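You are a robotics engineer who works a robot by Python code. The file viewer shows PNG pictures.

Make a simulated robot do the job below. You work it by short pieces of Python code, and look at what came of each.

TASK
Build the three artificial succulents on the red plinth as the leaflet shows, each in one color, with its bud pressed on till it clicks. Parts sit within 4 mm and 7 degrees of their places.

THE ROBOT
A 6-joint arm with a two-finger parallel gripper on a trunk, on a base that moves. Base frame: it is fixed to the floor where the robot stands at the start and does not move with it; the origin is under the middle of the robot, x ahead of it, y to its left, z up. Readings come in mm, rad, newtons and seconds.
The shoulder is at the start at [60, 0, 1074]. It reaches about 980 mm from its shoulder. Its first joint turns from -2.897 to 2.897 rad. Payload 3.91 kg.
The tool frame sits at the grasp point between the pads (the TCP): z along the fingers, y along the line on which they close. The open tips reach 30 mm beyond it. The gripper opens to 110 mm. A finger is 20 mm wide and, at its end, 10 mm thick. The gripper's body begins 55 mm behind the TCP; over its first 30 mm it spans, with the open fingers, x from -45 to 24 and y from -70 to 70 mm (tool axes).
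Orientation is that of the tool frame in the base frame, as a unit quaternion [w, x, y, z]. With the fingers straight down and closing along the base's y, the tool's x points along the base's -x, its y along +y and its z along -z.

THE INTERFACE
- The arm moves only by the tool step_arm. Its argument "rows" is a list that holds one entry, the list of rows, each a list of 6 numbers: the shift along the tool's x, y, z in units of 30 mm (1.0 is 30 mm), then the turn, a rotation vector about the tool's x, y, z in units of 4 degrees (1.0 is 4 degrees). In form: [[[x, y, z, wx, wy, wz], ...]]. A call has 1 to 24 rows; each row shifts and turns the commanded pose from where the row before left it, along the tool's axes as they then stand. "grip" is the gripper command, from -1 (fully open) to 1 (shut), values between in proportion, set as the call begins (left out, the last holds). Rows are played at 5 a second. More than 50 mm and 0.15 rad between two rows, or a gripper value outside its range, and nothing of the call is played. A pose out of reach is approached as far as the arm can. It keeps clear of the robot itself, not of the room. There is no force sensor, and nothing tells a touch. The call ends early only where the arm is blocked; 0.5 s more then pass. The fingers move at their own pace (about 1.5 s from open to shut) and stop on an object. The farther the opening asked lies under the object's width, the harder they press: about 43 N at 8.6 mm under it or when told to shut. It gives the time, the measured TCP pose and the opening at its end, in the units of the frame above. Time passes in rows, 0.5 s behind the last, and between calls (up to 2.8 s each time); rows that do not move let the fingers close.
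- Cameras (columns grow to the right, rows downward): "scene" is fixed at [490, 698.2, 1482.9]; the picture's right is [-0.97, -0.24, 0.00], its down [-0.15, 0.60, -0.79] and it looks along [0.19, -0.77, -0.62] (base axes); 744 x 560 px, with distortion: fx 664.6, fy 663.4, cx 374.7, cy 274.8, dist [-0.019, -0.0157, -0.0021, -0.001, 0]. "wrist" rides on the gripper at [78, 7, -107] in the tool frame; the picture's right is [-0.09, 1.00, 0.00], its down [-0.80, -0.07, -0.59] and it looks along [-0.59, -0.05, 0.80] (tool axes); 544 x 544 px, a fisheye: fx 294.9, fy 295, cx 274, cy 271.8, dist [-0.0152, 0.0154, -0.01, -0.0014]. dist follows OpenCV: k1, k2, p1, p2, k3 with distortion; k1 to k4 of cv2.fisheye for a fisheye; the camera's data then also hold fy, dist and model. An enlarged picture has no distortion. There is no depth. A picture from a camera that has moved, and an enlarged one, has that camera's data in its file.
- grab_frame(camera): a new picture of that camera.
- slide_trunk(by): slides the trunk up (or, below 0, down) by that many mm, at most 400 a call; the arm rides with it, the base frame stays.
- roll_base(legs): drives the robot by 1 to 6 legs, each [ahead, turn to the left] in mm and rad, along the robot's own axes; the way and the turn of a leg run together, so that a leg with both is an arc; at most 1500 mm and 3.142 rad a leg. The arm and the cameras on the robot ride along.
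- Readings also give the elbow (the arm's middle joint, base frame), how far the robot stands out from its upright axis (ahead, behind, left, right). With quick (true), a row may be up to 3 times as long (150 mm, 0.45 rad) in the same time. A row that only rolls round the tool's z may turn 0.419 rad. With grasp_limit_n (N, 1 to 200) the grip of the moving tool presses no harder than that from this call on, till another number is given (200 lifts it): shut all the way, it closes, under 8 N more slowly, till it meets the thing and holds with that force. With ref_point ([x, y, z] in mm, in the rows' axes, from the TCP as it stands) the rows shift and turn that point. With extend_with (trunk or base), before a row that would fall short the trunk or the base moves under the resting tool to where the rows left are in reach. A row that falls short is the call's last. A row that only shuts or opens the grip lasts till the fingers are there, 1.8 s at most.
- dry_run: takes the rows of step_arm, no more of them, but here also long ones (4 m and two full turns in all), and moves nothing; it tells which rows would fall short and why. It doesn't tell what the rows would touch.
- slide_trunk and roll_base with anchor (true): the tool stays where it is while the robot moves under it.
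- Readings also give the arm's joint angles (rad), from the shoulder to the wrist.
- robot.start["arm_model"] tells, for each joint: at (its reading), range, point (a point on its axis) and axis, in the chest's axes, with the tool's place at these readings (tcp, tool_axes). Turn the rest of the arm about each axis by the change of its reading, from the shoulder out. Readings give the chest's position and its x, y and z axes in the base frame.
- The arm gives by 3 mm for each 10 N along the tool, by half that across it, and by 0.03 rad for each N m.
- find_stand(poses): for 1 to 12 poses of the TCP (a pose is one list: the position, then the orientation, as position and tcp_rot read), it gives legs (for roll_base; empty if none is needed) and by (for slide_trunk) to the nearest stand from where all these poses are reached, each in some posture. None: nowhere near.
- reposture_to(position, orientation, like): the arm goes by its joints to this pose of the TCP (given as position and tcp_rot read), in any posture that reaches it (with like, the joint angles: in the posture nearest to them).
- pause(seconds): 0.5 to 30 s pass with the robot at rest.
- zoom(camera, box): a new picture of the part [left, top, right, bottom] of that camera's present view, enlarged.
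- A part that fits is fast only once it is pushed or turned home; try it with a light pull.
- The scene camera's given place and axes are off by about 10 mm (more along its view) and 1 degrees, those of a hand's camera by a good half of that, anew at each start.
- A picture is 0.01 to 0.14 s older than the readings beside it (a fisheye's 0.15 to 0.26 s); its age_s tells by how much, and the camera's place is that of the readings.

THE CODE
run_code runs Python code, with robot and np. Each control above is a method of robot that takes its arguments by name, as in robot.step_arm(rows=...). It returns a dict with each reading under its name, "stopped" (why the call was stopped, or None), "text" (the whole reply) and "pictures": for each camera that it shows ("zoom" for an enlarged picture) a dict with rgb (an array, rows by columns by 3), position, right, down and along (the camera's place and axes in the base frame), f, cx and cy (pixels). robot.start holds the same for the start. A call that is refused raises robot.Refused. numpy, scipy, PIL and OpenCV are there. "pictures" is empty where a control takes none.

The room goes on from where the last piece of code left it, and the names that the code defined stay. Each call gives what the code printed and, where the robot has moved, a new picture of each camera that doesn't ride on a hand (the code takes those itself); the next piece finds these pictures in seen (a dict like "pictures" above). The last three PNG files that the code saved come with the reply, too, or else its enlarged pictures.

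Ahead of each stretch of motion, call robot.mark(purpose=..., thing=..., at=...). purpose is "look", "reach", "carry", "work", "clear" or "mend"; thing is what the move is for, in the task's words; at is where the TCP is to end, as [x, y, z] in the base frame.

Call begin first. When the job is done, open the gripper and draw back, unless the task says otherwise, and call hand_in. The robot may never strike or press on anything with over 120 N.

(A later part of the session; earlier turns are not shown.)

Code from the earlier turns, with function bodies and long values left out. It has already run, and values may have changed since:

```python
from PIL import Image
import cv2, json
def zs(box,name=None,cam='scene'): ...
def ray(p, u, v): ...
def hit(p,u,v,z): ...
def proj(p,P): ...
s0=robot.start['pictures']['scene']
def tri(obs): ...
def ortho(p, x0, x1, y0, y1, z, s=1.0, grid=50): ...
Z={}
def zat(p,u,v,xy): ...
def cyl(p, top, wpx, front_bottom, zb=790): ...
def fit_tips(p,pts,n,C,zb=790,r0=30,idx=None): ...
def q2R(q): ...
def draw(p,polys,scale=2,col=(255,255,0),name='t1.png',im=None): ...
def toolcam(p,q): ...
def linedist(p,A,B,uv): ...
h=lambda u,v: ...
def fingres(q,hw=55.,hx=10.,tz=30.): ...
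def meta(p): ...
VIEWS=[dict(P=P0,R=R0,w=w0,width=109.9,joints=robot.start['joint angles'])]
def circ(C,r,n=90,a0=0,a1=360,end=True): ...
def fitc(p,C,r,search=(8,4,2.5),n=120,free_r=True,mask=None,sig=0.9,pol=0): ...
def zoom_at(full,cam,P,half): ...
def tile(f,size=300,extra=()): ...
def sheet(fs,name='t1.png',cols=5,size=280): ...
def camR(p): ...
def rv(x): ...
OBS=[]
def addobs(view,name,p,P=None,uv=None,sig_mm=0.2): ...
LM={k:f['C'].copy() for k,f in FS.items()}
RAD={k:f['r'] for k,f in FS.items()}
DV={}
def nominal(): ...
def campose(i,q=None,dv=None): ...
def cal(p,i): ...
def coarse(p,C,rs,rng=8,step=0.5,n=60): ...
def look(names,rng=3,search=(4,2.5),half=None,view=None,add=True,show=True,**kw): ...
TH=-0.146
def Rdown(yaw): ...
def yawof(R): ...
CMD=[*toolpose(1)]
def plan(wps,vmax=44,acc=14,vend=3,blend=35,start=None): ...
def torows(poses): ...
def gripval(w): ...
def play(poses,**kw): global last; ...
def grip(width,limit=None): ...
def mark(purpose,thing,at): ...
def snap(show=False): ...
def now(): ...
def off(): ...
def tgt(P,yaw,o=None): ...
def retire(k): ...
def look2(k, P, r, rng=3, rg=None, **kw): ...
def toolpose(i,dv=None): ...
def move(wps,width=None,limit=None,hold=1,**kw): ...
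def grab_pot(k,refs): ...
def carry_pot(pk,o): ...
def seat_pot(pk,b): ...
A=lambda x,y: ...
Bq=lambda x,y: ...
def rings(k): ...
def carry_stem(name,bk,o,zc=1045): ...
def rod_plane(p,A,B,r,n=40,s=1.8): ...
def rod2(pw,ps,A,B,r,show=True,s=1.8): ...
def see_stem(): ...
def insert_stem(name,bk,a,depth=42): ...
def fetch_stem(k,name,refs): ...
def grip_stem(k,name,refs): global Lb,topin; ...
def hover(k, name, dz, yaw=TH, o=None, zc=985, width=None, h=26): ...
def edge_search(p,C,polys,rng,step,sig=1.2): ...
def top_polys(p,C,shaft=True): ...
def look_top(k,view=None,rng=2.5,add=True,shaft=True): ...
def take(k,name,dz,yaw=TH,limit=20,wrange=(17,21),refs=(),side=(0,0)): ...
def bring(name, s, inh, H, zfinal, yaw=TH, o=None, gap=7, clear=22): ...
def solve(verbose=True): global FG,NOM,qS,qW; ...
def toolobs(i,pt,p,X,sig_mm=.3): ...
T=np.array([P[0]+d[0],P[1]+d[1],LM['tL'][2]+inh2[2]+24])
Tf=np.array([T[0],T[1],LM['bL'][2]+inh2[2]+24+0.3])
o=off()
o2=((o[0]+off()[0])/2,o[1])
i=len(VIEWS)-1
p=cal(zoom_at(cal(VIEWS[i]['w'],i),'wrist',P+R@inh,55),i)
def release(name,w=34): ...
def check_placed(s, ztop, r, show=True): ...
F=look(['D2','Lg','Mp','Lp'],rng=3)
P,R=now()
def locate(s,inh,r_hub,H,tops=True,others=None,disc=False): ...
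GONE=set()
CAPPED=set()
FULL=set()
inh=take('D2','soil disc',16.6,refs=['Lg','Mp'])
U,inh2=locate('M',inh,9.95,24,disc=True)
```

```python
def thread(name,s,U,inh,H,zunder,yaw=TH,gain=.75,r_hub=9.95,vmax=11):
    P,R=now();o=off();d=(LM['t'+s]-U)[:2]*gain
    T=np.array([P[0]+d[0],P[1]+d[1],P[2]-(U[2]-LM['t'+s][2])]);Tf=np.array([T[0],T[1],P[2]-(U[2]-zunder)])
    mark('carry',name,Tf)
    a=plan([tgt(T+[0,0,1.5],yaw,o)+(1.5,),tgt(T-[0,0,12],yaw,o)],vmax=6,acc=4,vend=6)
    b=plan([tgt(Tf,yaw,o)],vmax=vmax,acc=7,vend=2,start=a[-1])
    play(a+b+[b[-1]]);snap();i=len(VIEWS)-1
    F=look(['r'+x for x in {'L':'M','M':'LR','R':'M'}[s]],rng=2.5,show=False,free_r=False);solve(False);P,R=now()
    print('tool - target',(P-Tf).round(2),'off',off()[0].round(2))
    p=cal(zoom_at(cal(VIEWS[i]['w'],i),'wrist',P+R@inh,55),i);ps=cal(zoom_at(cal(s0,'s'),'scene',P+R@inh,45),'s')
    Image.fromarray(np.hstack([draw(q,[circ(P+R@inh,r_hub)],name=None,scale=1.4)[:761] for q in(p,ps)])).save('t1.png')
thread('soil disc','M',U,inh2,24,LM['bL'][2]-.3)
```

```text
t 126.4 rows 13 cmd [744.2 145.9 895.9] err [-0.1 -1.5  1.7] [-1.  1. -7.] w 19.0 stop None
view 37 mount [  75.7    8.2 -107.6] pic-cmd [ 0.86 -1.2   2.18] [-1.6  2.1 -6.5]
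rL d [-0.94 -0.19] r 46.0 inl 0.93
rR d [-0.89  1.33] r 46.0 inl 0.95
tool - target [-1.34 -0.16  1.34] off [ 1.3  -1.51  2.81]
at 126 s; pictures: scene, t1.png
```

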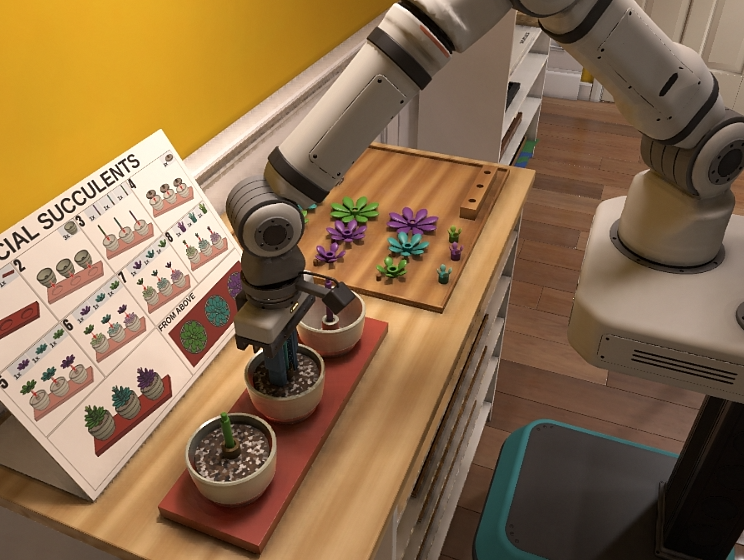

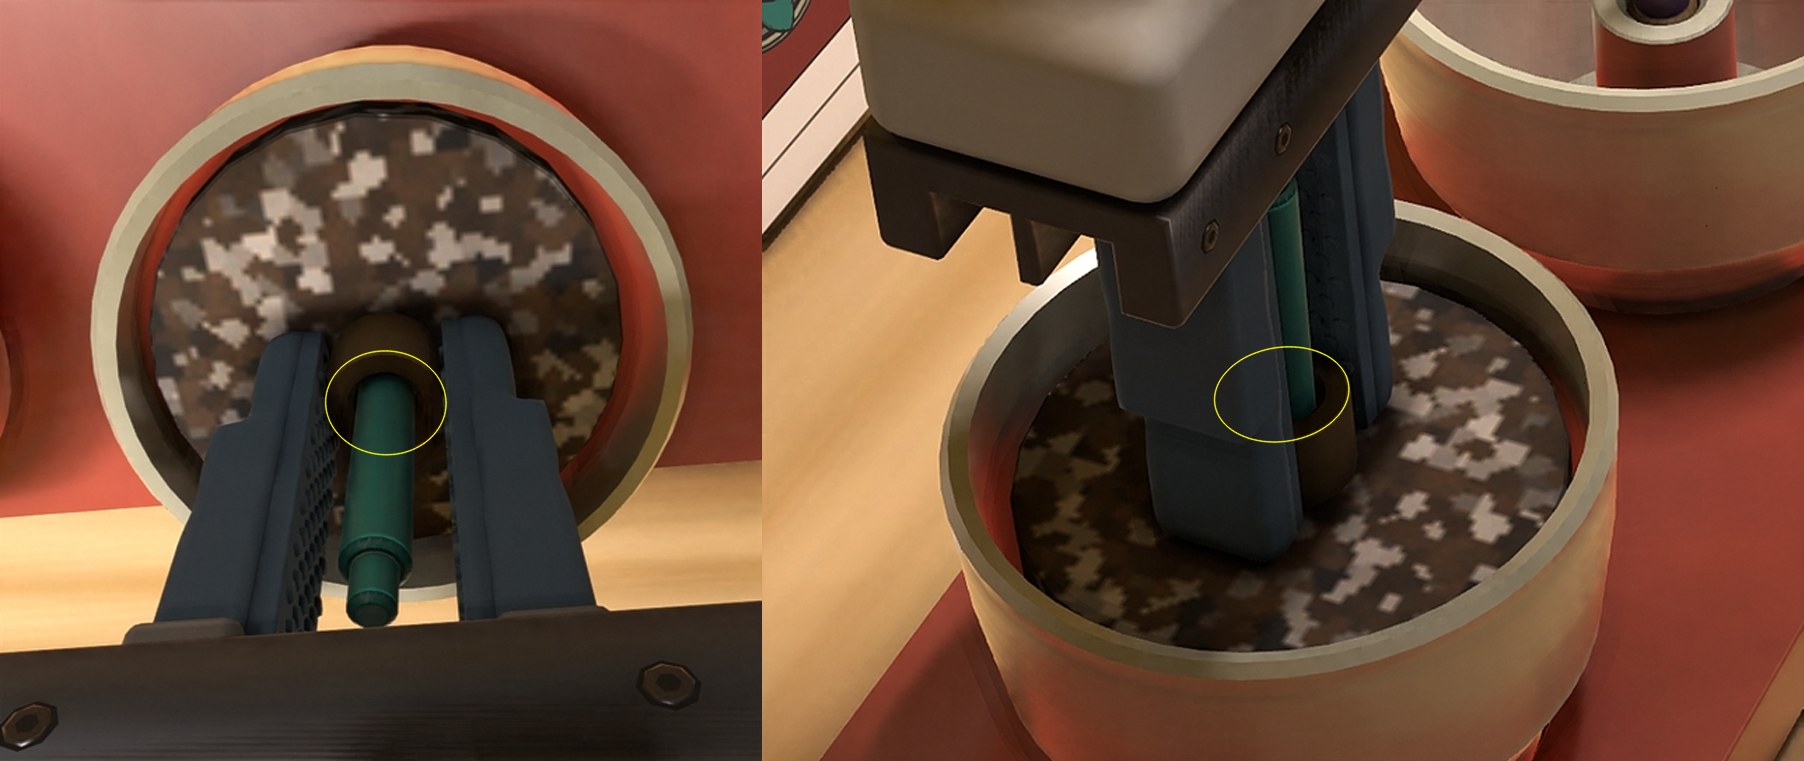

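```python
release('soil disc')
hover('D3','soil disc',16.6,o=(np.array([1,-1,2.]),np.eye(3)))
def verify(k,refs,tol=4):
    F=look([k]+refs,rng=3.5,show=False,add=False);i=len(VIEWS)-1
    if F[k] is None or F[k]['inl']<.6 or np.linalg.norm(F[k]['C']-LM[k])>tol: sheet(F);raise RuntimeError(k+' not where expected')
    for n,f in F.items():
        if f and f['inl']>.55:addobs(i,n,f['p'],f['C'])
    solve(False);P,R=now();print('rel',(R.T@(LM[k]-P)).round(2),'off',off()[0].round(2));return F
verify('D3',['Lt','Mg','Lg'])
check_placed('M',LM['bL'][2]+24,9.95)
inh=take('D3','soil disc',16.6,refs=['Lt','Mg','Lg'])
bring('soil disc','R',inh,24,856.8,o=(np.array([1.5,-1.3,2.]),np.eye(3)))
U,inh2=locate('R',inh,9.95,24,disc=True)
```

```text
t 127.0 rows 1 cmd [744.2 145.9 895.9] err [-0.  -1.5  1.4] [-1.  1. -7.] w 34.0 stop None
t 131.5 rows 22 cmd [ 877.8 -464.   868.3] err [-0.7 -2.2  0.3] [ 0.  0. -4.] w 34.0 stop None
view 38 mount [  78.2    6.9 -106.1] pic-cmd [-1.12 -2.42 -0.01] [ 0.2  1.8 -3.4]
D3 d [-0.82  0.04] r 9.84 inl 0.94
Lt d [-0.74 -1.36] r 9.34 inl 0.93
Mg d [-0.74 -2.12] r 9.33 inl 0.93
Lg d [ 0.61 -1.43] r 9.28 inl 0.82
rel [-2.09  1.5  42.22] off [-1.25 -2.23  1.56]
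tM s d [-1.1  -1.45] score 1.77
rM d [ 0.04 -0.13] r 46.0 inl 0.95
placed M top z 880.9 expected 880.7 above boss 24.2 stem lean [-0.9  -1.69] inl 0.7666666666666667
t 132.8 rows 5 cmd [ 880.  -462.8  842.7] err [ 0.4 -2.5  1.5] [ 1.  2. -7.] w 34.0 stop None
t 134.3 rows 1 cmd [ 880.  -462.8  842.7] err [-0.  -0.4  2.6] [ 1.  0. -7.] w 19.1 stop None
view 39 mount [  77.4    7.6 -106.4] pic-cmd [ 0.09 -0.35  2.49] [ 0.1  1.3 -5.6]
Lt d [1.24 0.53] r 9.51 inl 0.93
Mg d [1.13 1.08] r 9.5 inl 0.98
Lg d [0.52 0.53] r 9.48 inl 0.84
D3 d [-0.06  1.88] r 9.99 inl 0.82
in hand [ 0.76 -0.06 16.93] moved [-0.06  1.88  0.  ]
t 138.1 rows 18 cmd [722.3  19.  978. ] err [1.2 0.5 1.5] [ 0.  0. -4.] w 19.2 stop None
view 40 mount [  77.3    8.4 -107.4] pic-cmd [1.43 1.03 1.88] [ 0.3  0.6 -3.1]
rM d [-0.09  0.44] r 46.0 inl 0.85
rR d [0.16 1.19] r 46.0 inl 0.33
Sg d [0.46 2.82] r 9.34 inl 0.95
Sp d [-0.35  2.84] r 9.35 inl 1.0
tM 40 d [-0.6   0.15] score 1.28
in hand now [ 0.77 -0.12 16.93] change [ 0.01 -0.06  0.  ] r 9.95
scene says [-0.8  1.4  0. ]
underside - stem top [-0.56  1.39  8.34] tilt [-1.2 -1.5] off [1.07 0.17 3.23] dv [-0.36 -0.84  1.36]
at 138 s; pictures: scene, w.png, t2.png, t1.png
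```

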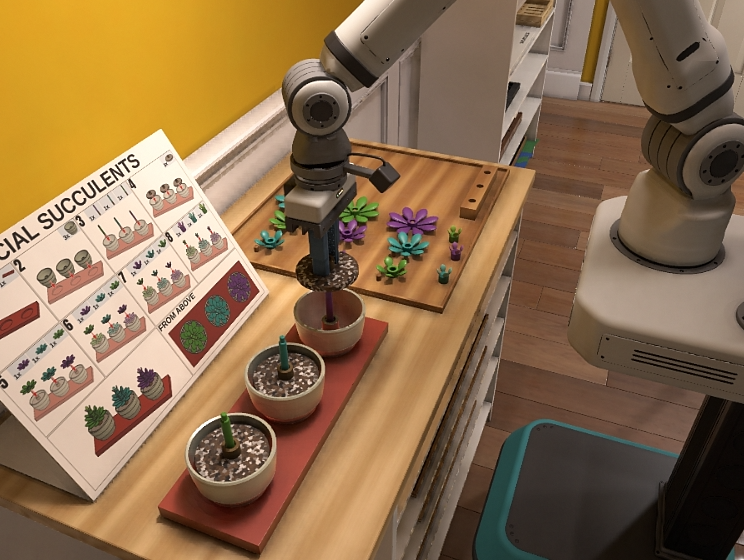

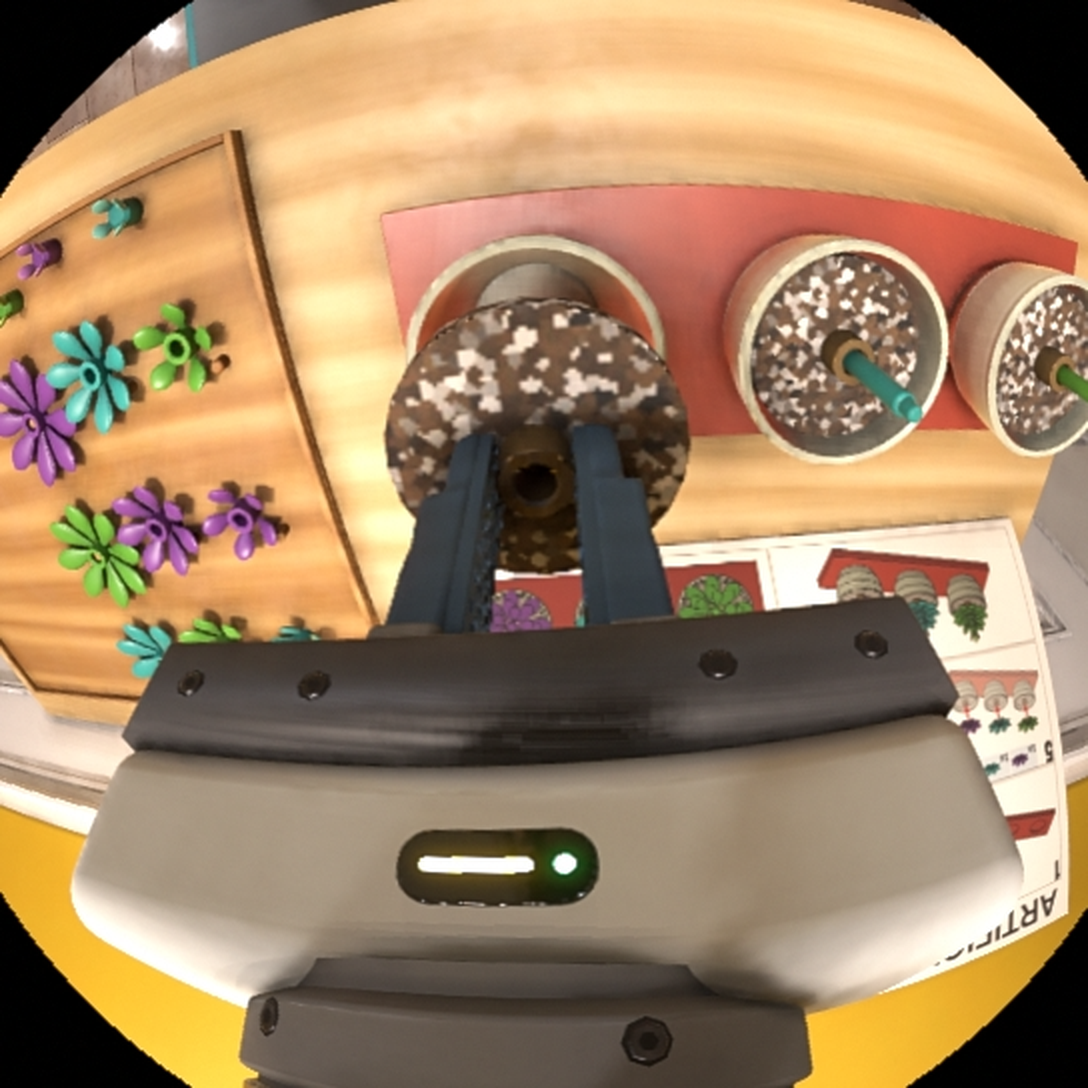

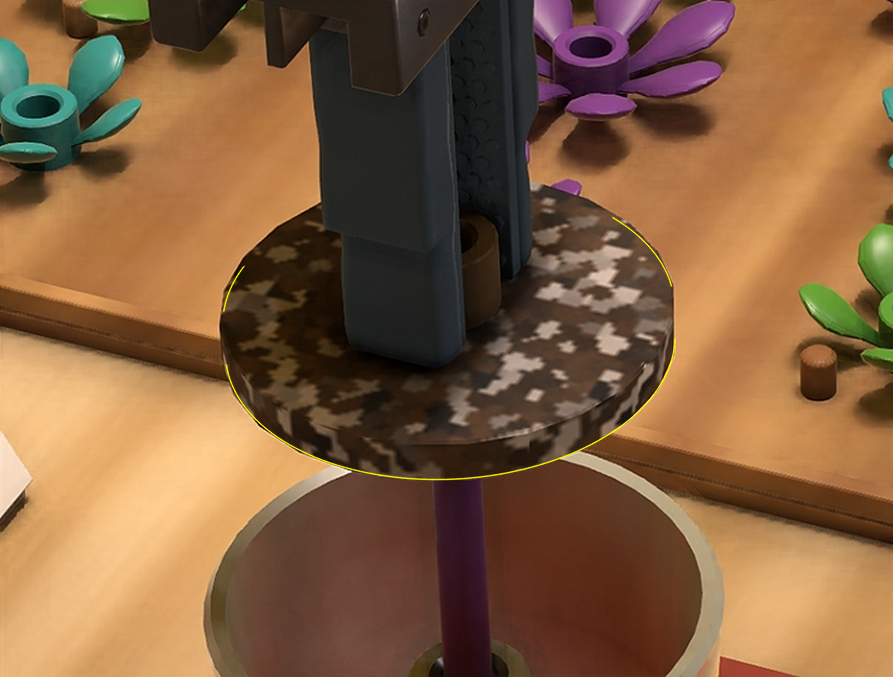

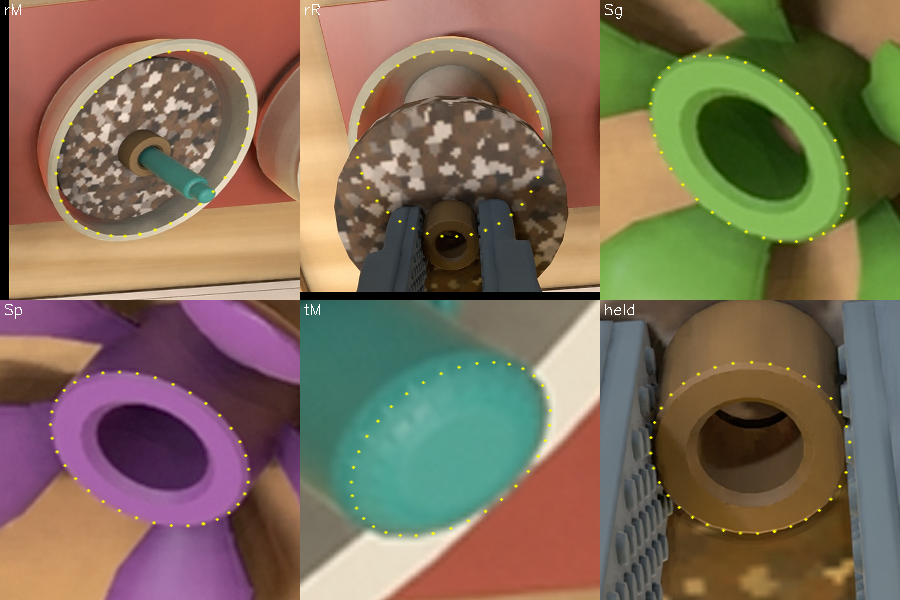

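```python
thread('soil disc','R',U,inh2,24,LM['bL'][2]-.3)
```

```text
t 140.7 rows 13 cmd [722.7  18.  894. ] err [1.5 0.  4.1] [-2.  1. -8.] w 19.2 stop None
view 41 mount [  77.4    5.4 -106.9] pic-cmd [ 1.5  -0.96  4.26] [-1.3  0.9 -7.1]
rM d [0.42 1.55] r 46.0 inl 0.44
tool - target [ 0.47 -1.77  0.53] off [ 1.54 -1.59  3.77]
at 141 s; pictures: scene, t1.png
```

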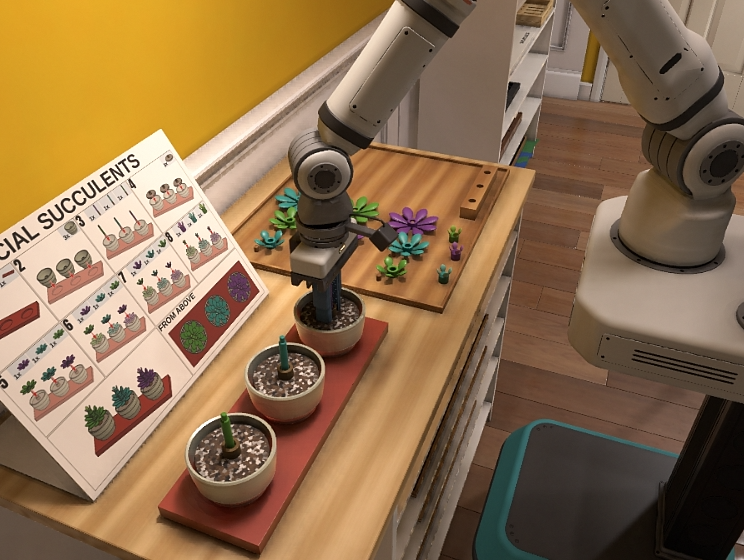

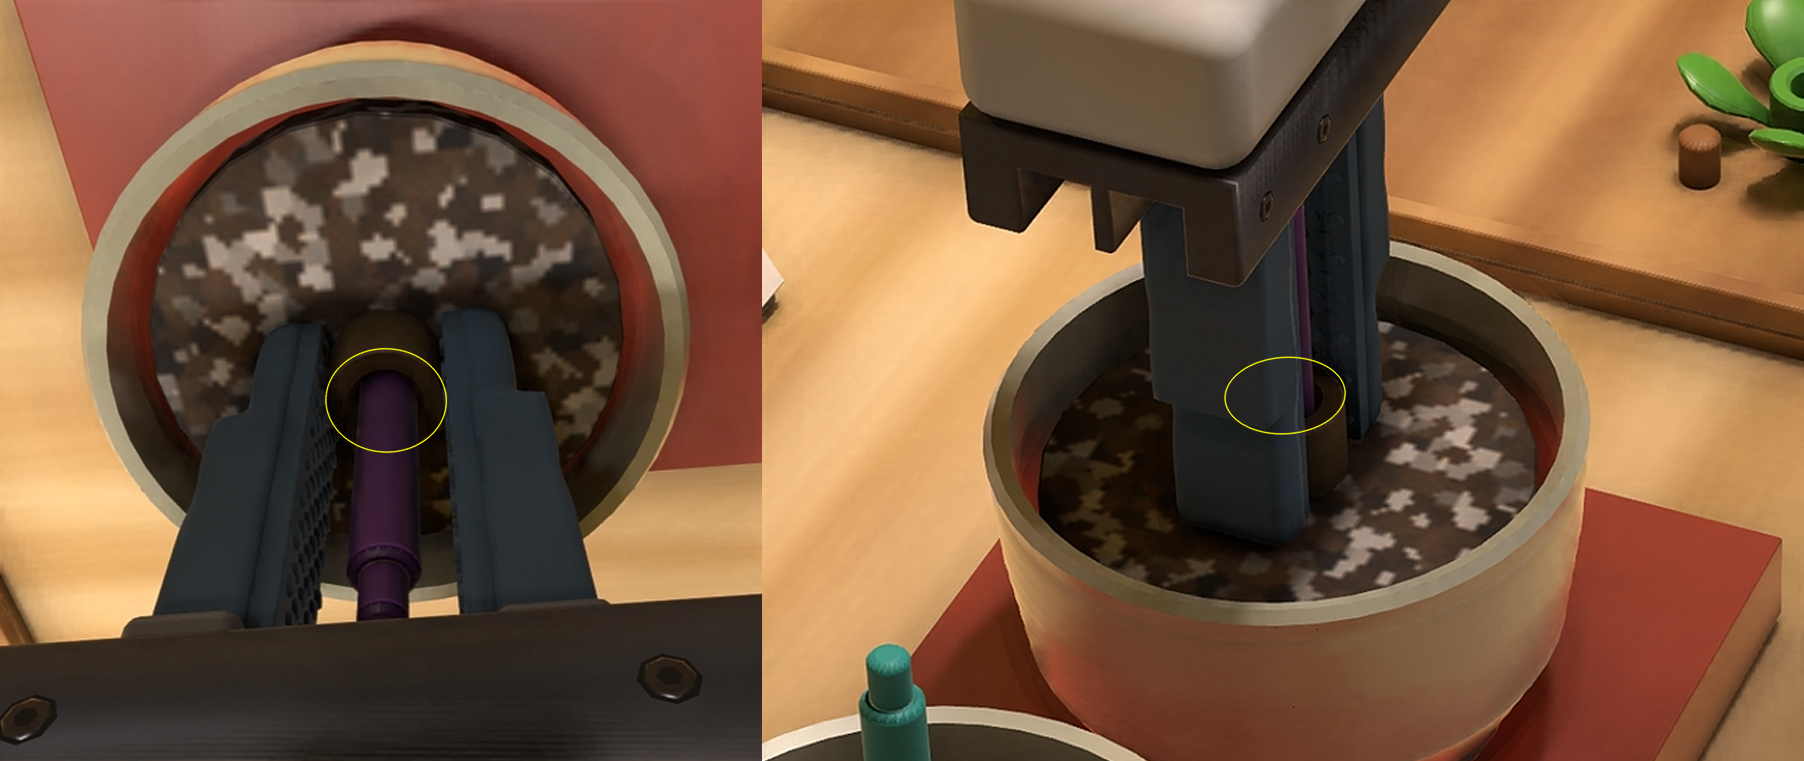

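```python
LEAF=dict(L=(8,49.8,14.2,4.0),M=(7,37.6,19.0,4.0),S=(5,27.7,20.4,4.0),B=(4,12,27,13))
def cone_z(t,r):
    n,rt,zt,z0=LEAF[t];return z0+(r-9.5)*(zt-z0)/(rt-9.5)
def unwarp(p,top,t,half=None,N=360,R=np.eye(3)):
    half=half or LEAF[t][1]*1.25;g=(np.arange(N)+.5)/N*2*half-half;X,Y=np.meshgrid(-g,-g,indexing='ij');r=np.hypot(X,Y)
    Zz=np.where(r<9.5,0,cone_z(t,r)-14)
    uv=proj(p,np.c_[X.ravel(),Y.ravel(),Zz.ravel()]@R.T+top).astype(np.float32)
    return np.ascontiguousarray(cv2.remap(p['rgb'],uv[:,0].reshape(N,N),uv[:,1].reshape(N,N),cv2.INTER_CUBIC)),X,Y,half
def cmask(im,c):
    h=cv2.cvtColor(im,cv2.COLOR_RGB2HSV);H=h[...,0].astype(int)*2;S=h[...,1]
    lo,hi=dict(g=(62,130),t=(150,200),p=(265,335))[c];return (H>lo)&(H<hi)&(S>45)
def phase(p,top,t,c,rr=(.6,.92),R=np.eye(3),wmask=None):
    im,X,Y,half=unwarp(p,top,t,R=R);n,rt=LEAF[t][:2];m=cmask(im,c);r=np.hypot(X,Y);a=np.arctan2(Y,X);sel=(r>rr[0]*rt)&(r<rr[1]*rt)
    if wmask is not None: sel&=wmask(X,Y)
    z=((m[sel]-m[sel].mean())*np.exp(1j*n*a[sel])).mean();ph=np.degrees(np.angle(z))/n%(360/n);N=im.shape[0]
    for k in range(n):
        q=np.radians(ph+k*360/n);cv2.line(im,(N//2,N//2),(int(N/2-np.sin(q)*rt/half*N/2),int(N/2-np.cos(q)*rt/half*N/2)),(255,255,0),1,cv2.LINE_AA)
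    return ph,abs(z),im
def grid(ims,name,cols):
    while len(ims)%cols:ims.append(np.zeros_like(ims[0]))
    Image.fromarray(np.vstack([np.hstack(ims[i:i+cols]) for i in range(0,len(ims),cols)])).save(name)
PH={};ims=[]
d=LM['pL']-LM['pR'];PL=np.degrees(np.arctan2(d[1],d[0]))-90;print('plinth yaw',PL)
WANT={t:(a-90+PL)%(360/LEAF[t][0]) for t,a in dict(L=0,M=20,S=40,B=30).items()};print(WANT)
for k,zn in dict(Lg='b',Lt='a',Lp='c',Mg='a',Mt='c',Mp='b',Sg='c',St='a',Sp='b').items():
    ph,q,im=phase(cal(Z[zn],'s'),LM[k],k[0],k[1]);PH[k]=ph;cv2.putText(im,k,(3,14),0,.5,(255,255,255),1);ims.append(im);print(k,round(ph,1),round(q,2),LM[k].round(1))
grid(ims,'t1.png',3)
ims=[]
for k,i in (('Lp',29),('Lg',34),('Lt',38),('Mt',17),('Mp',34),('Mg',38),('Sg',27),('Sp',27)):
    ph,q,im=phase(cal(VIEWS[i]['w'],i),LM[k],k[0],k[1]);print(k,round(ph,1),round(q,2));ims.append(im)
grid(ims,'t2.png',4)
```

```text
plinth yaw -8.610779110626964
{'L': np.float64(36.389220889373036), 'M': np.float64(24.246363746515897), 'S': np.float64(13.389220889373036), 'B': np.float64(21.389220889373036)}
Lg 36.4 0.25 [ 780.8 -341.7  817.5]
Lt 9.4 0.25 [ 894.5 -358.3  817.5]
Lp 25.6 0.23 [ 667.  -325.1  817.5]
Mg 24.3 0.21 [ 888.5 -278.7  817.5]
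Mt 40.4 0.26 [ 660.9 -244.8  817.5]
Mp 6.0 0.26 [ 774.6 -261.9  817.5]
Sg 14.4 0.25 [ 672.1 -172.3  817.5]
St 32.3 0.22 [ 899.3 -206.7  817.5]
Sp 48.1 0.26 [ 785.6 -189.5  817.5]
Lp 25.7 0.26
Lg 36.6 0.25
Lt 8.6 0.27
Mt 41.4 0.25
Mp 7.5 0.23
Mg 24.3 0.2
Sg 13.1 0.3
Sp 47.1 0.28
at 141 s; pictures: t1.png, t2.png
```

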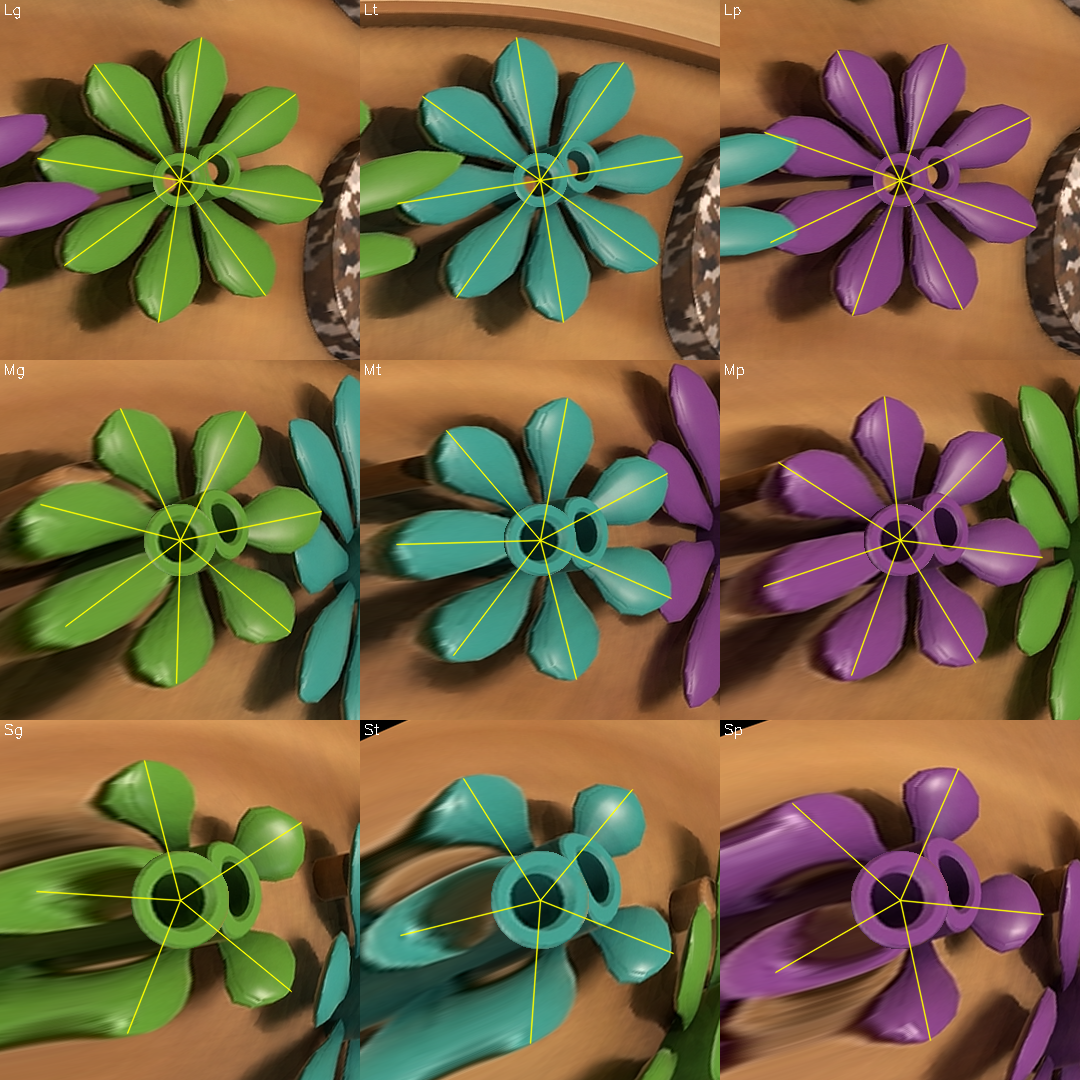

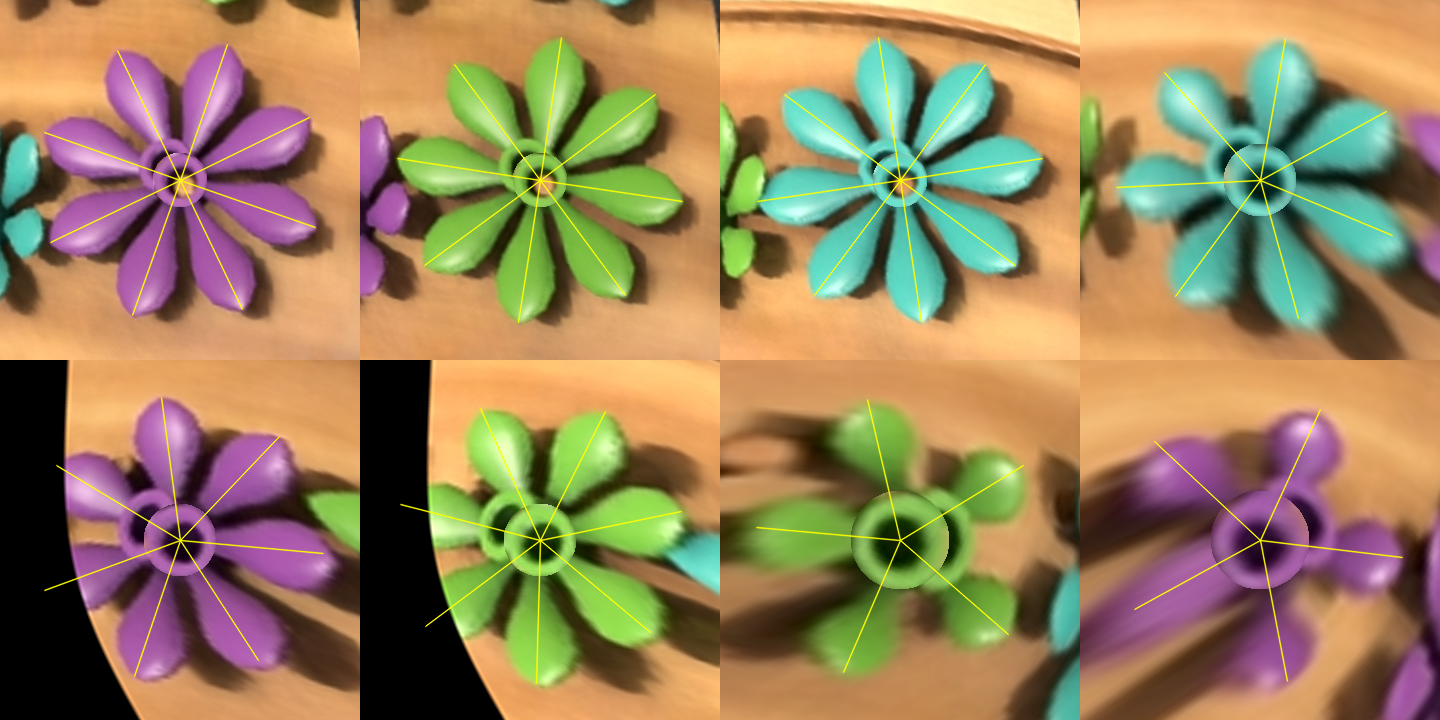

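```python
PH.update(Lg=36.5,Lt=8.8,Lp=25.7,Mg=24.3,Mt=41.2,Mp=7.0,Sg=13.5,St=31.0,Sp=47.7)
release('soil disc')
move([([CMD[0][0],CMD[0][1],CMD[0][2]+72],yawof(CMD[1]))],hold=0,vend=12)
def hover2(k,name,dz,yaw,width,o=None,h=28,zc=None):
    G=LM[k]+[0,0,dz];o=o or (np.array([1.,-1,2.]),np.eye(3));mark('reach',name,G)
    y0=yawof(CMD[1]);zc=zc or max(CMD[0][2],978);P=CMD[0]
    fr=(P[1]+70)/(P[1]-G[1])
    move([([P[0]+(G[0]-P[0])*fr,-70,zc],y0+(yaw-y0)*fr,60),tgt(G+[0,0,h+45],yaw,o)+(35,),tgt(G+[0,0,h],yaw,o)],width=width)
    snap(True)
yaw=np.radians(PH['Lg']+22.5)
hover2('Lg','large green rosette',21,yaw,96)
verify('Lg',['Mp','Mg','Lt','Sp'])
i=len(VIEWS)-1;p=cal(zoom_at(cal(VIEWS[i]['w'],i),'wrist',LM['Lg'],65),i)
ph,q,im=phase(p,LM['Lg'],'L','g');print(ph,q);Image.fromarray(cv2.resize(im,None,fx=2,fy=2)).save('t1.png')
check_placed('R',LM['bL'][2]+24,9.95);solve()
```

```text
t 141.5 rows 1 cmd [722.7  18.  894. ] err [1.4 0.1 4. ] [-2. -1. -8.] w 33.9 stop None
t 142.8 rows 4 cmd [722.7  18.  966. ] err [ 1.7 -1.2  3.1] [-0. -0. -8.] w 34.0 stop None
t 146.2 rows 16 cmd [ 779.8 -340.7  864.5] err [-0.4  1.3  2.9] [ 2.  4. -3.] w 96.0 stop None
view 42 mount [  76.5    8.  -104.6] pic-cmd [-0.28  1.89  1.88] [ 2.5  2.9 -4. ]
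Lg d [0.2 1.7] r 9.45 inl 0.88
Mp d [0.14 1.57] r 9.55 inl 0.89
Lt d [ 2.22 -3.01] r 9.63 inl 0.23
Sp d [-2.91 -2.93] r 9.57 inl 0.24
rel [ 1.08 -2.   47.62] off [-0.58  1.1   1.75]
36.70519855684383 0.2679513066775431
tR s d [ 0.05 -0.3 ] score 1.51
rR d [-0.   -0.09] r 46.0 inl 0.94
placed R top z 881.8 expected 881.8 above boss 24.0 stem lean [-0.01  0.31] inl 0.75
qW [-1.01  2.76 -2.1 ] [  1.1 -12.8   5.4] qS [ 7.1 -1.8 -9.7] [-16.5  -7.3  -9.1] cost 54.5 rms mm 0.09
z {'boss': 857.8, 'disc': 828.7, 'hub': 818.7, 'pocket': 820.2, 'pot': 871.0, 'rim': 877.9, 'stemtop': 933.2}
worst [('s', 'boss11', 0.4), (0, 'pM', 0.31), ('s', 'Mp', 0.25), (11, 'boss11', 0.24), (1, 'Mp', 0.2)] tool []
at 146 s; pictures: scene, w.png, t1.png, t3.png
```

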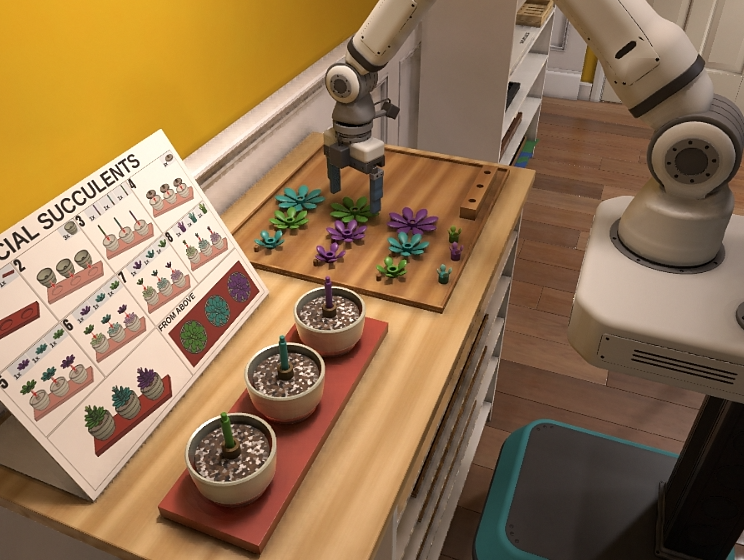

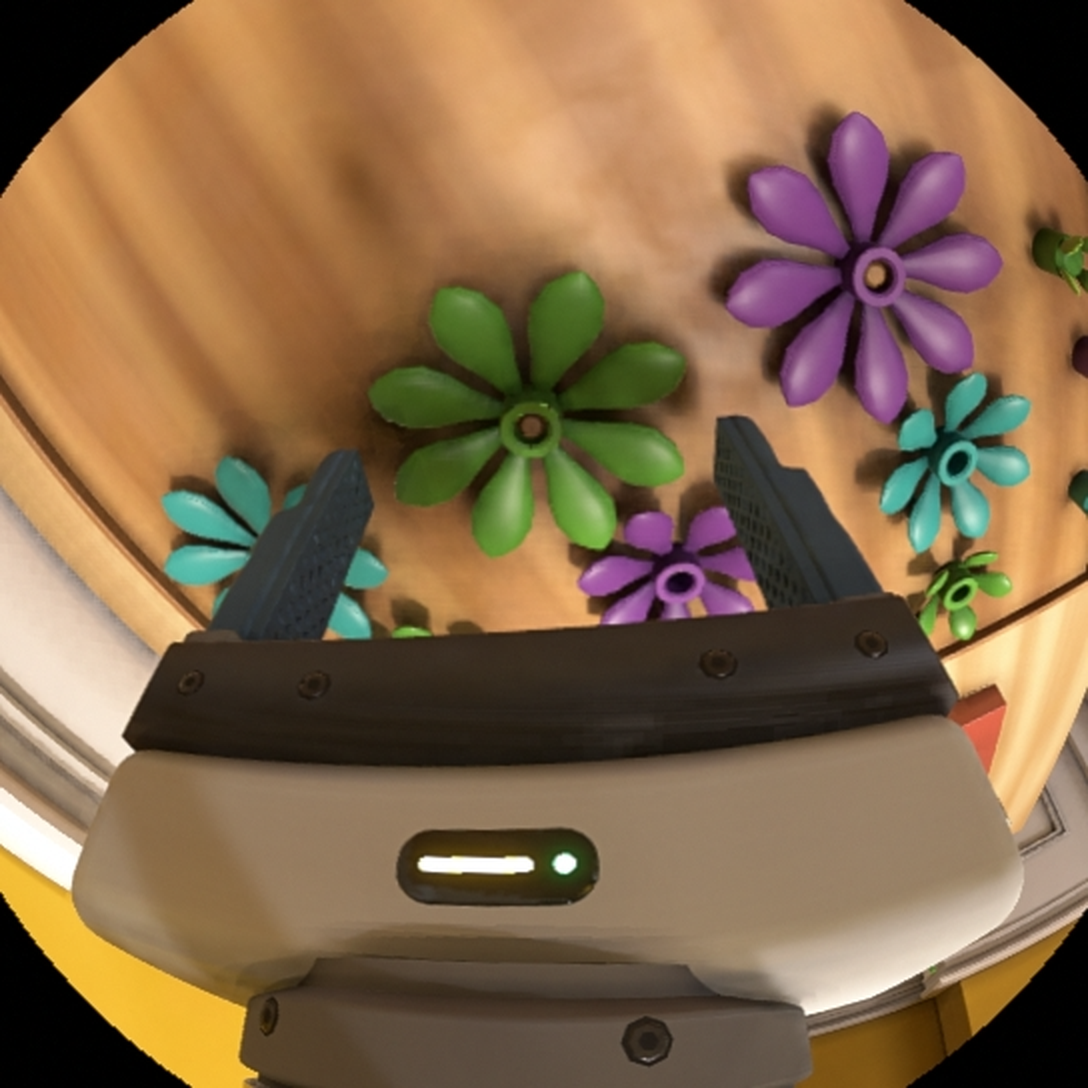

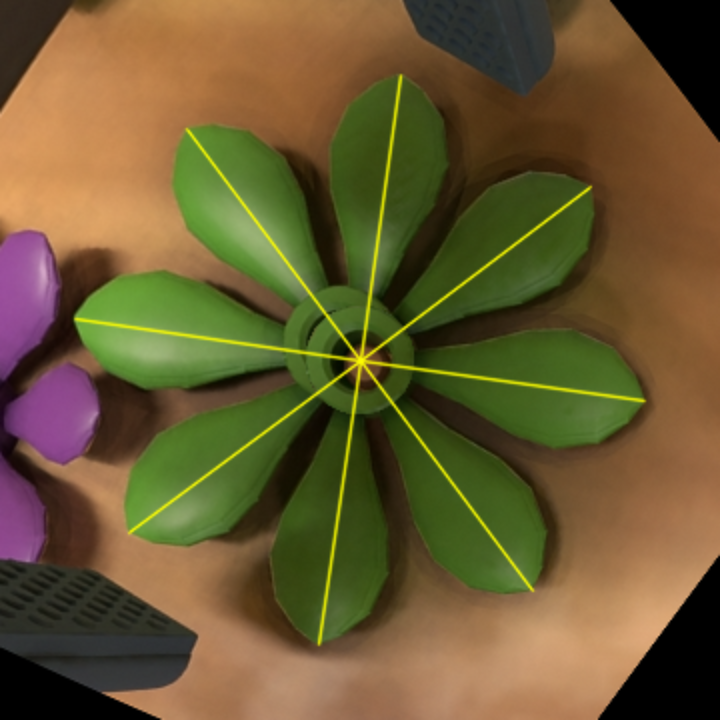

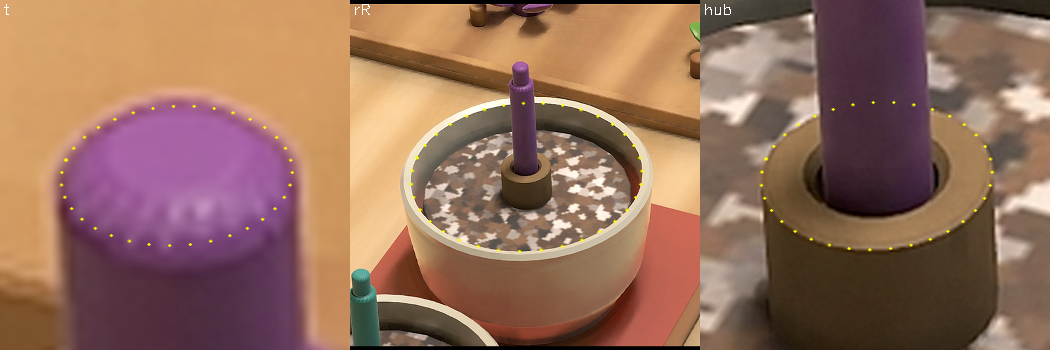

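```python
F=look(['Lp','Mt','Sg'],rng=3);solve()
P,R=now();print((R.T@(LM['Lg']-P)).round(2))
yaw=np.radians(36.6+22.5);G=LM['Lg']+[0,0,21.5];mark('reach','large green rosette',G)
o=off();o=(o[0]-0.25*np.r_[(P-G)[:2],0],o[1])
move([tgt(G+[0,0,18],yaw,o)+(3,),tgt(G,yaw,o)],vmax=12,acc=6,vend=2,hold=0)
r=grip(0,limit=10);snap(True)
Image.fromarray(zoom_at(cal(s0,'s'),'scene',LM['Lg'],50)['rgb']).save('t2.png')
```

```text
Lp d [0.3  0.03] r 9.4 inl 0.81
Mt d [ 0.11 -0.16] r 9.46 inl 0.96
Sg d [ 0.25 -0.38] r 9.48 inl 0.99
qW [-0.96  2.76 -2.18] [  1.1 -12.8   5.4] qS [ 7.  -1.8 -9.6] [-16.4  -7.3  -9.1] cost 54.9 rms mm 0.09
z {'boss': 857.9, 'disc': 828.7, 'hub': 818.7, 'pocket': 820.3, 'pot': 871.1, 'rim': 878.0, 'stemtop': 933.3}
worst [('s', 'boss11', 0.4), (0, 'pM', 0.31), ('s', 'Mp', 0.26), (11, 'boss11', 0.24), (1, 'Mp', 0.2)] tool []
[ 0.97 -2.   47.77]
t 147.4 rows 5 cmd [ 780.5 -342.   838.2] err [ 1.7 -1.2  2.9] [ 3.  6. -0.] w 96.0 stop None
t 148.8 rows 1 cmd [ 780.5 -342.   838.2] err [0.2 0.2 2.9] [-1.  1. -0.] w 86.3 stop None
view 43 mount [  77.4    6.3 -105.2] pic-cmd [0.78 0.01 2.21] [ 0.5  1.1 -2.3]
at 149 s; pictures: scene, t1.png, w.png, t2.png
```

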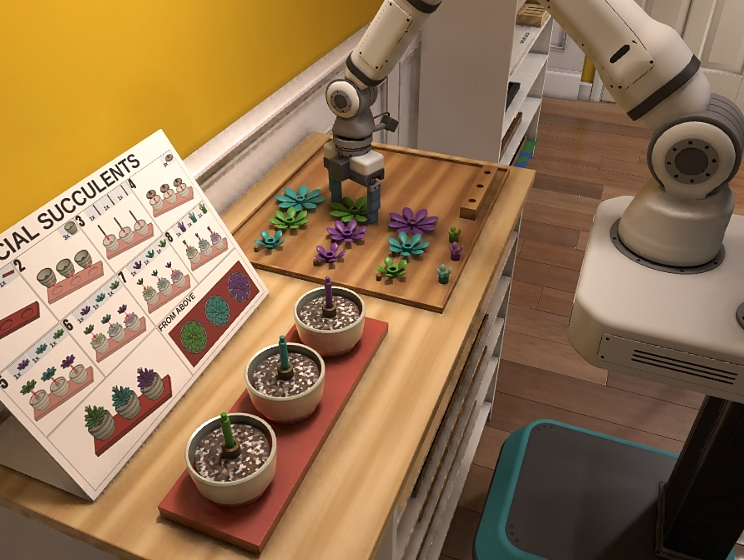

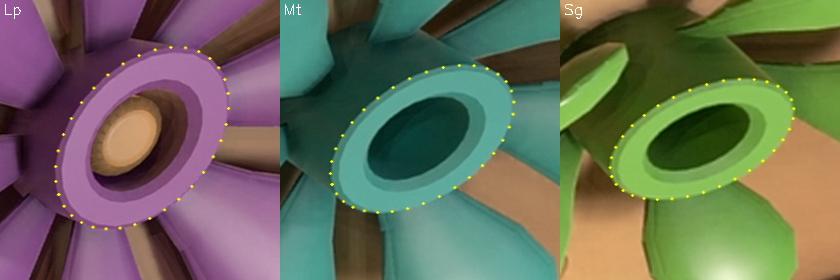

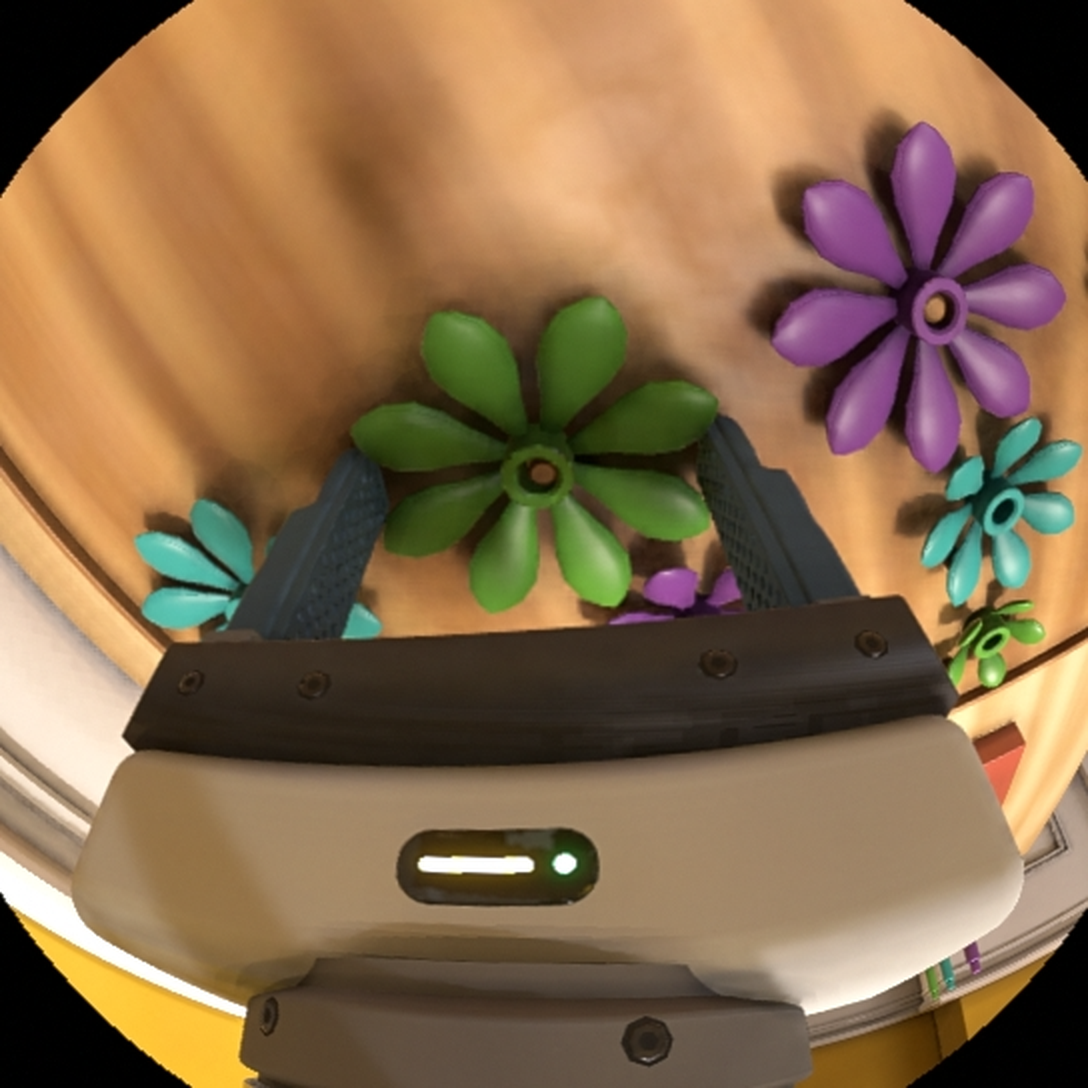

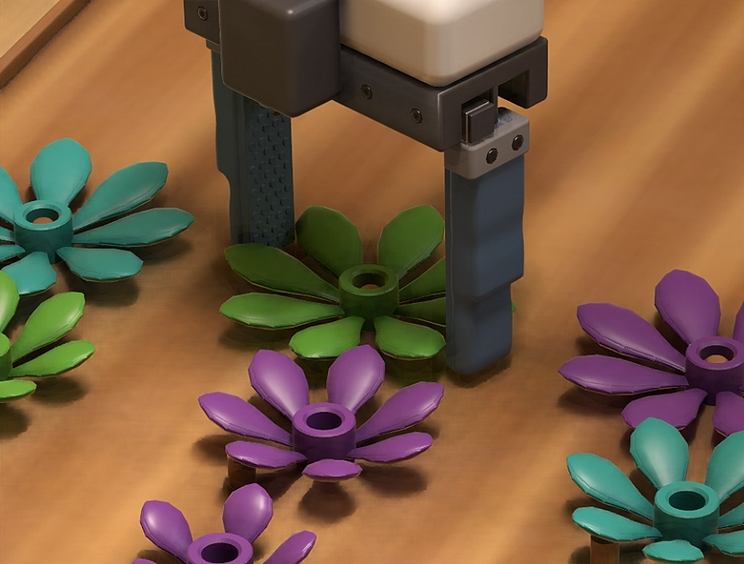

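```python
def in_hand(k,refs):
    i=len(VIEWS)-1;F=look(list(refs),rng=3,show=False,add=False)
    for n,f in F.items():
        if f and f['inl']>.55:addobs(i,n,f['p'],f['C'])
    solve(False);P,R=now();old=LM[k].copy();retire(k);GONE.add(k)
    f=look([k],rng=5,add=False,show=False)[k];F[k]=f
    fs=look([k],rng=5,add=False,show=False,view='s')[k];F['s']=fs;sheet(F)
    inh=R.T@(f['C']-P);print('in hand',inh.round(2),'moved',(f['C']-old).round(2),'scene-wrist',(fs['C']-f['C']).round(2))
    p=cal(zoom_at(cal(VIEWS[i]['w'],i),'wrist',f['C'],LEAF[k[0]][1]*1.3),i)
    ph,q,im=phase(p,f['C'],k[0],k[1]);rel=ph-np.degrees(yawof(R));print('phase',round(ph,1),'q',round(q,2))
    return inh,rel
def place_yaw(t,rel,near):
    st=360/LEAF[t][0];y=WANT[t]-rel;return np.radians(y+st*np.round((np.degrees(near)-y)/st))
inh,rel=in_hand('Lg',['Lp','Mt','Sg'])
yaw=place_yaw('L',rel,yaw);print(np.degrees(yaw))
ZD=LM['bL'][2]+24
bring('large green rosette','L',inh,14,ZD,yaw=yaw,o=(np.array([1.5,-.5,2.5]),np.eye(3)),gap=8,clear=26)
```

```text
Lp d [-0.22  1.06] r 9.5 inl 0.86
Mt d [-0.39  1.56] r 9.56 inl 0.94
Sg d [-0.19  1.91] r 9.59 inl 0.99
Lg d [ 0.92 -1.19] r 9.47 inl 0.93
Lg d [ 0.8  -1.05] r 9.5 inl 0.93
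in hand [ 0.3   0.32 20.81] moved [ 0.92 -1.19  0.  ] scene-wrist [-0.12  0.14  0.  ]
phase 36.2 q 0.26
59.36574434013522
t 153.2 rows 21 cmd [760.9 273.9 974. ] err [ 1.9 -1.2  3.2] [-2. -1. -1.] w 86.2 stop None
view 44 mount [  78.3    7.  -106.1] pic-cmd [ 1.87 -1.61  2.98] [-1.6 -0.8 -2.1]
at 153 s; pictures: scene, t1.png, w.png
```

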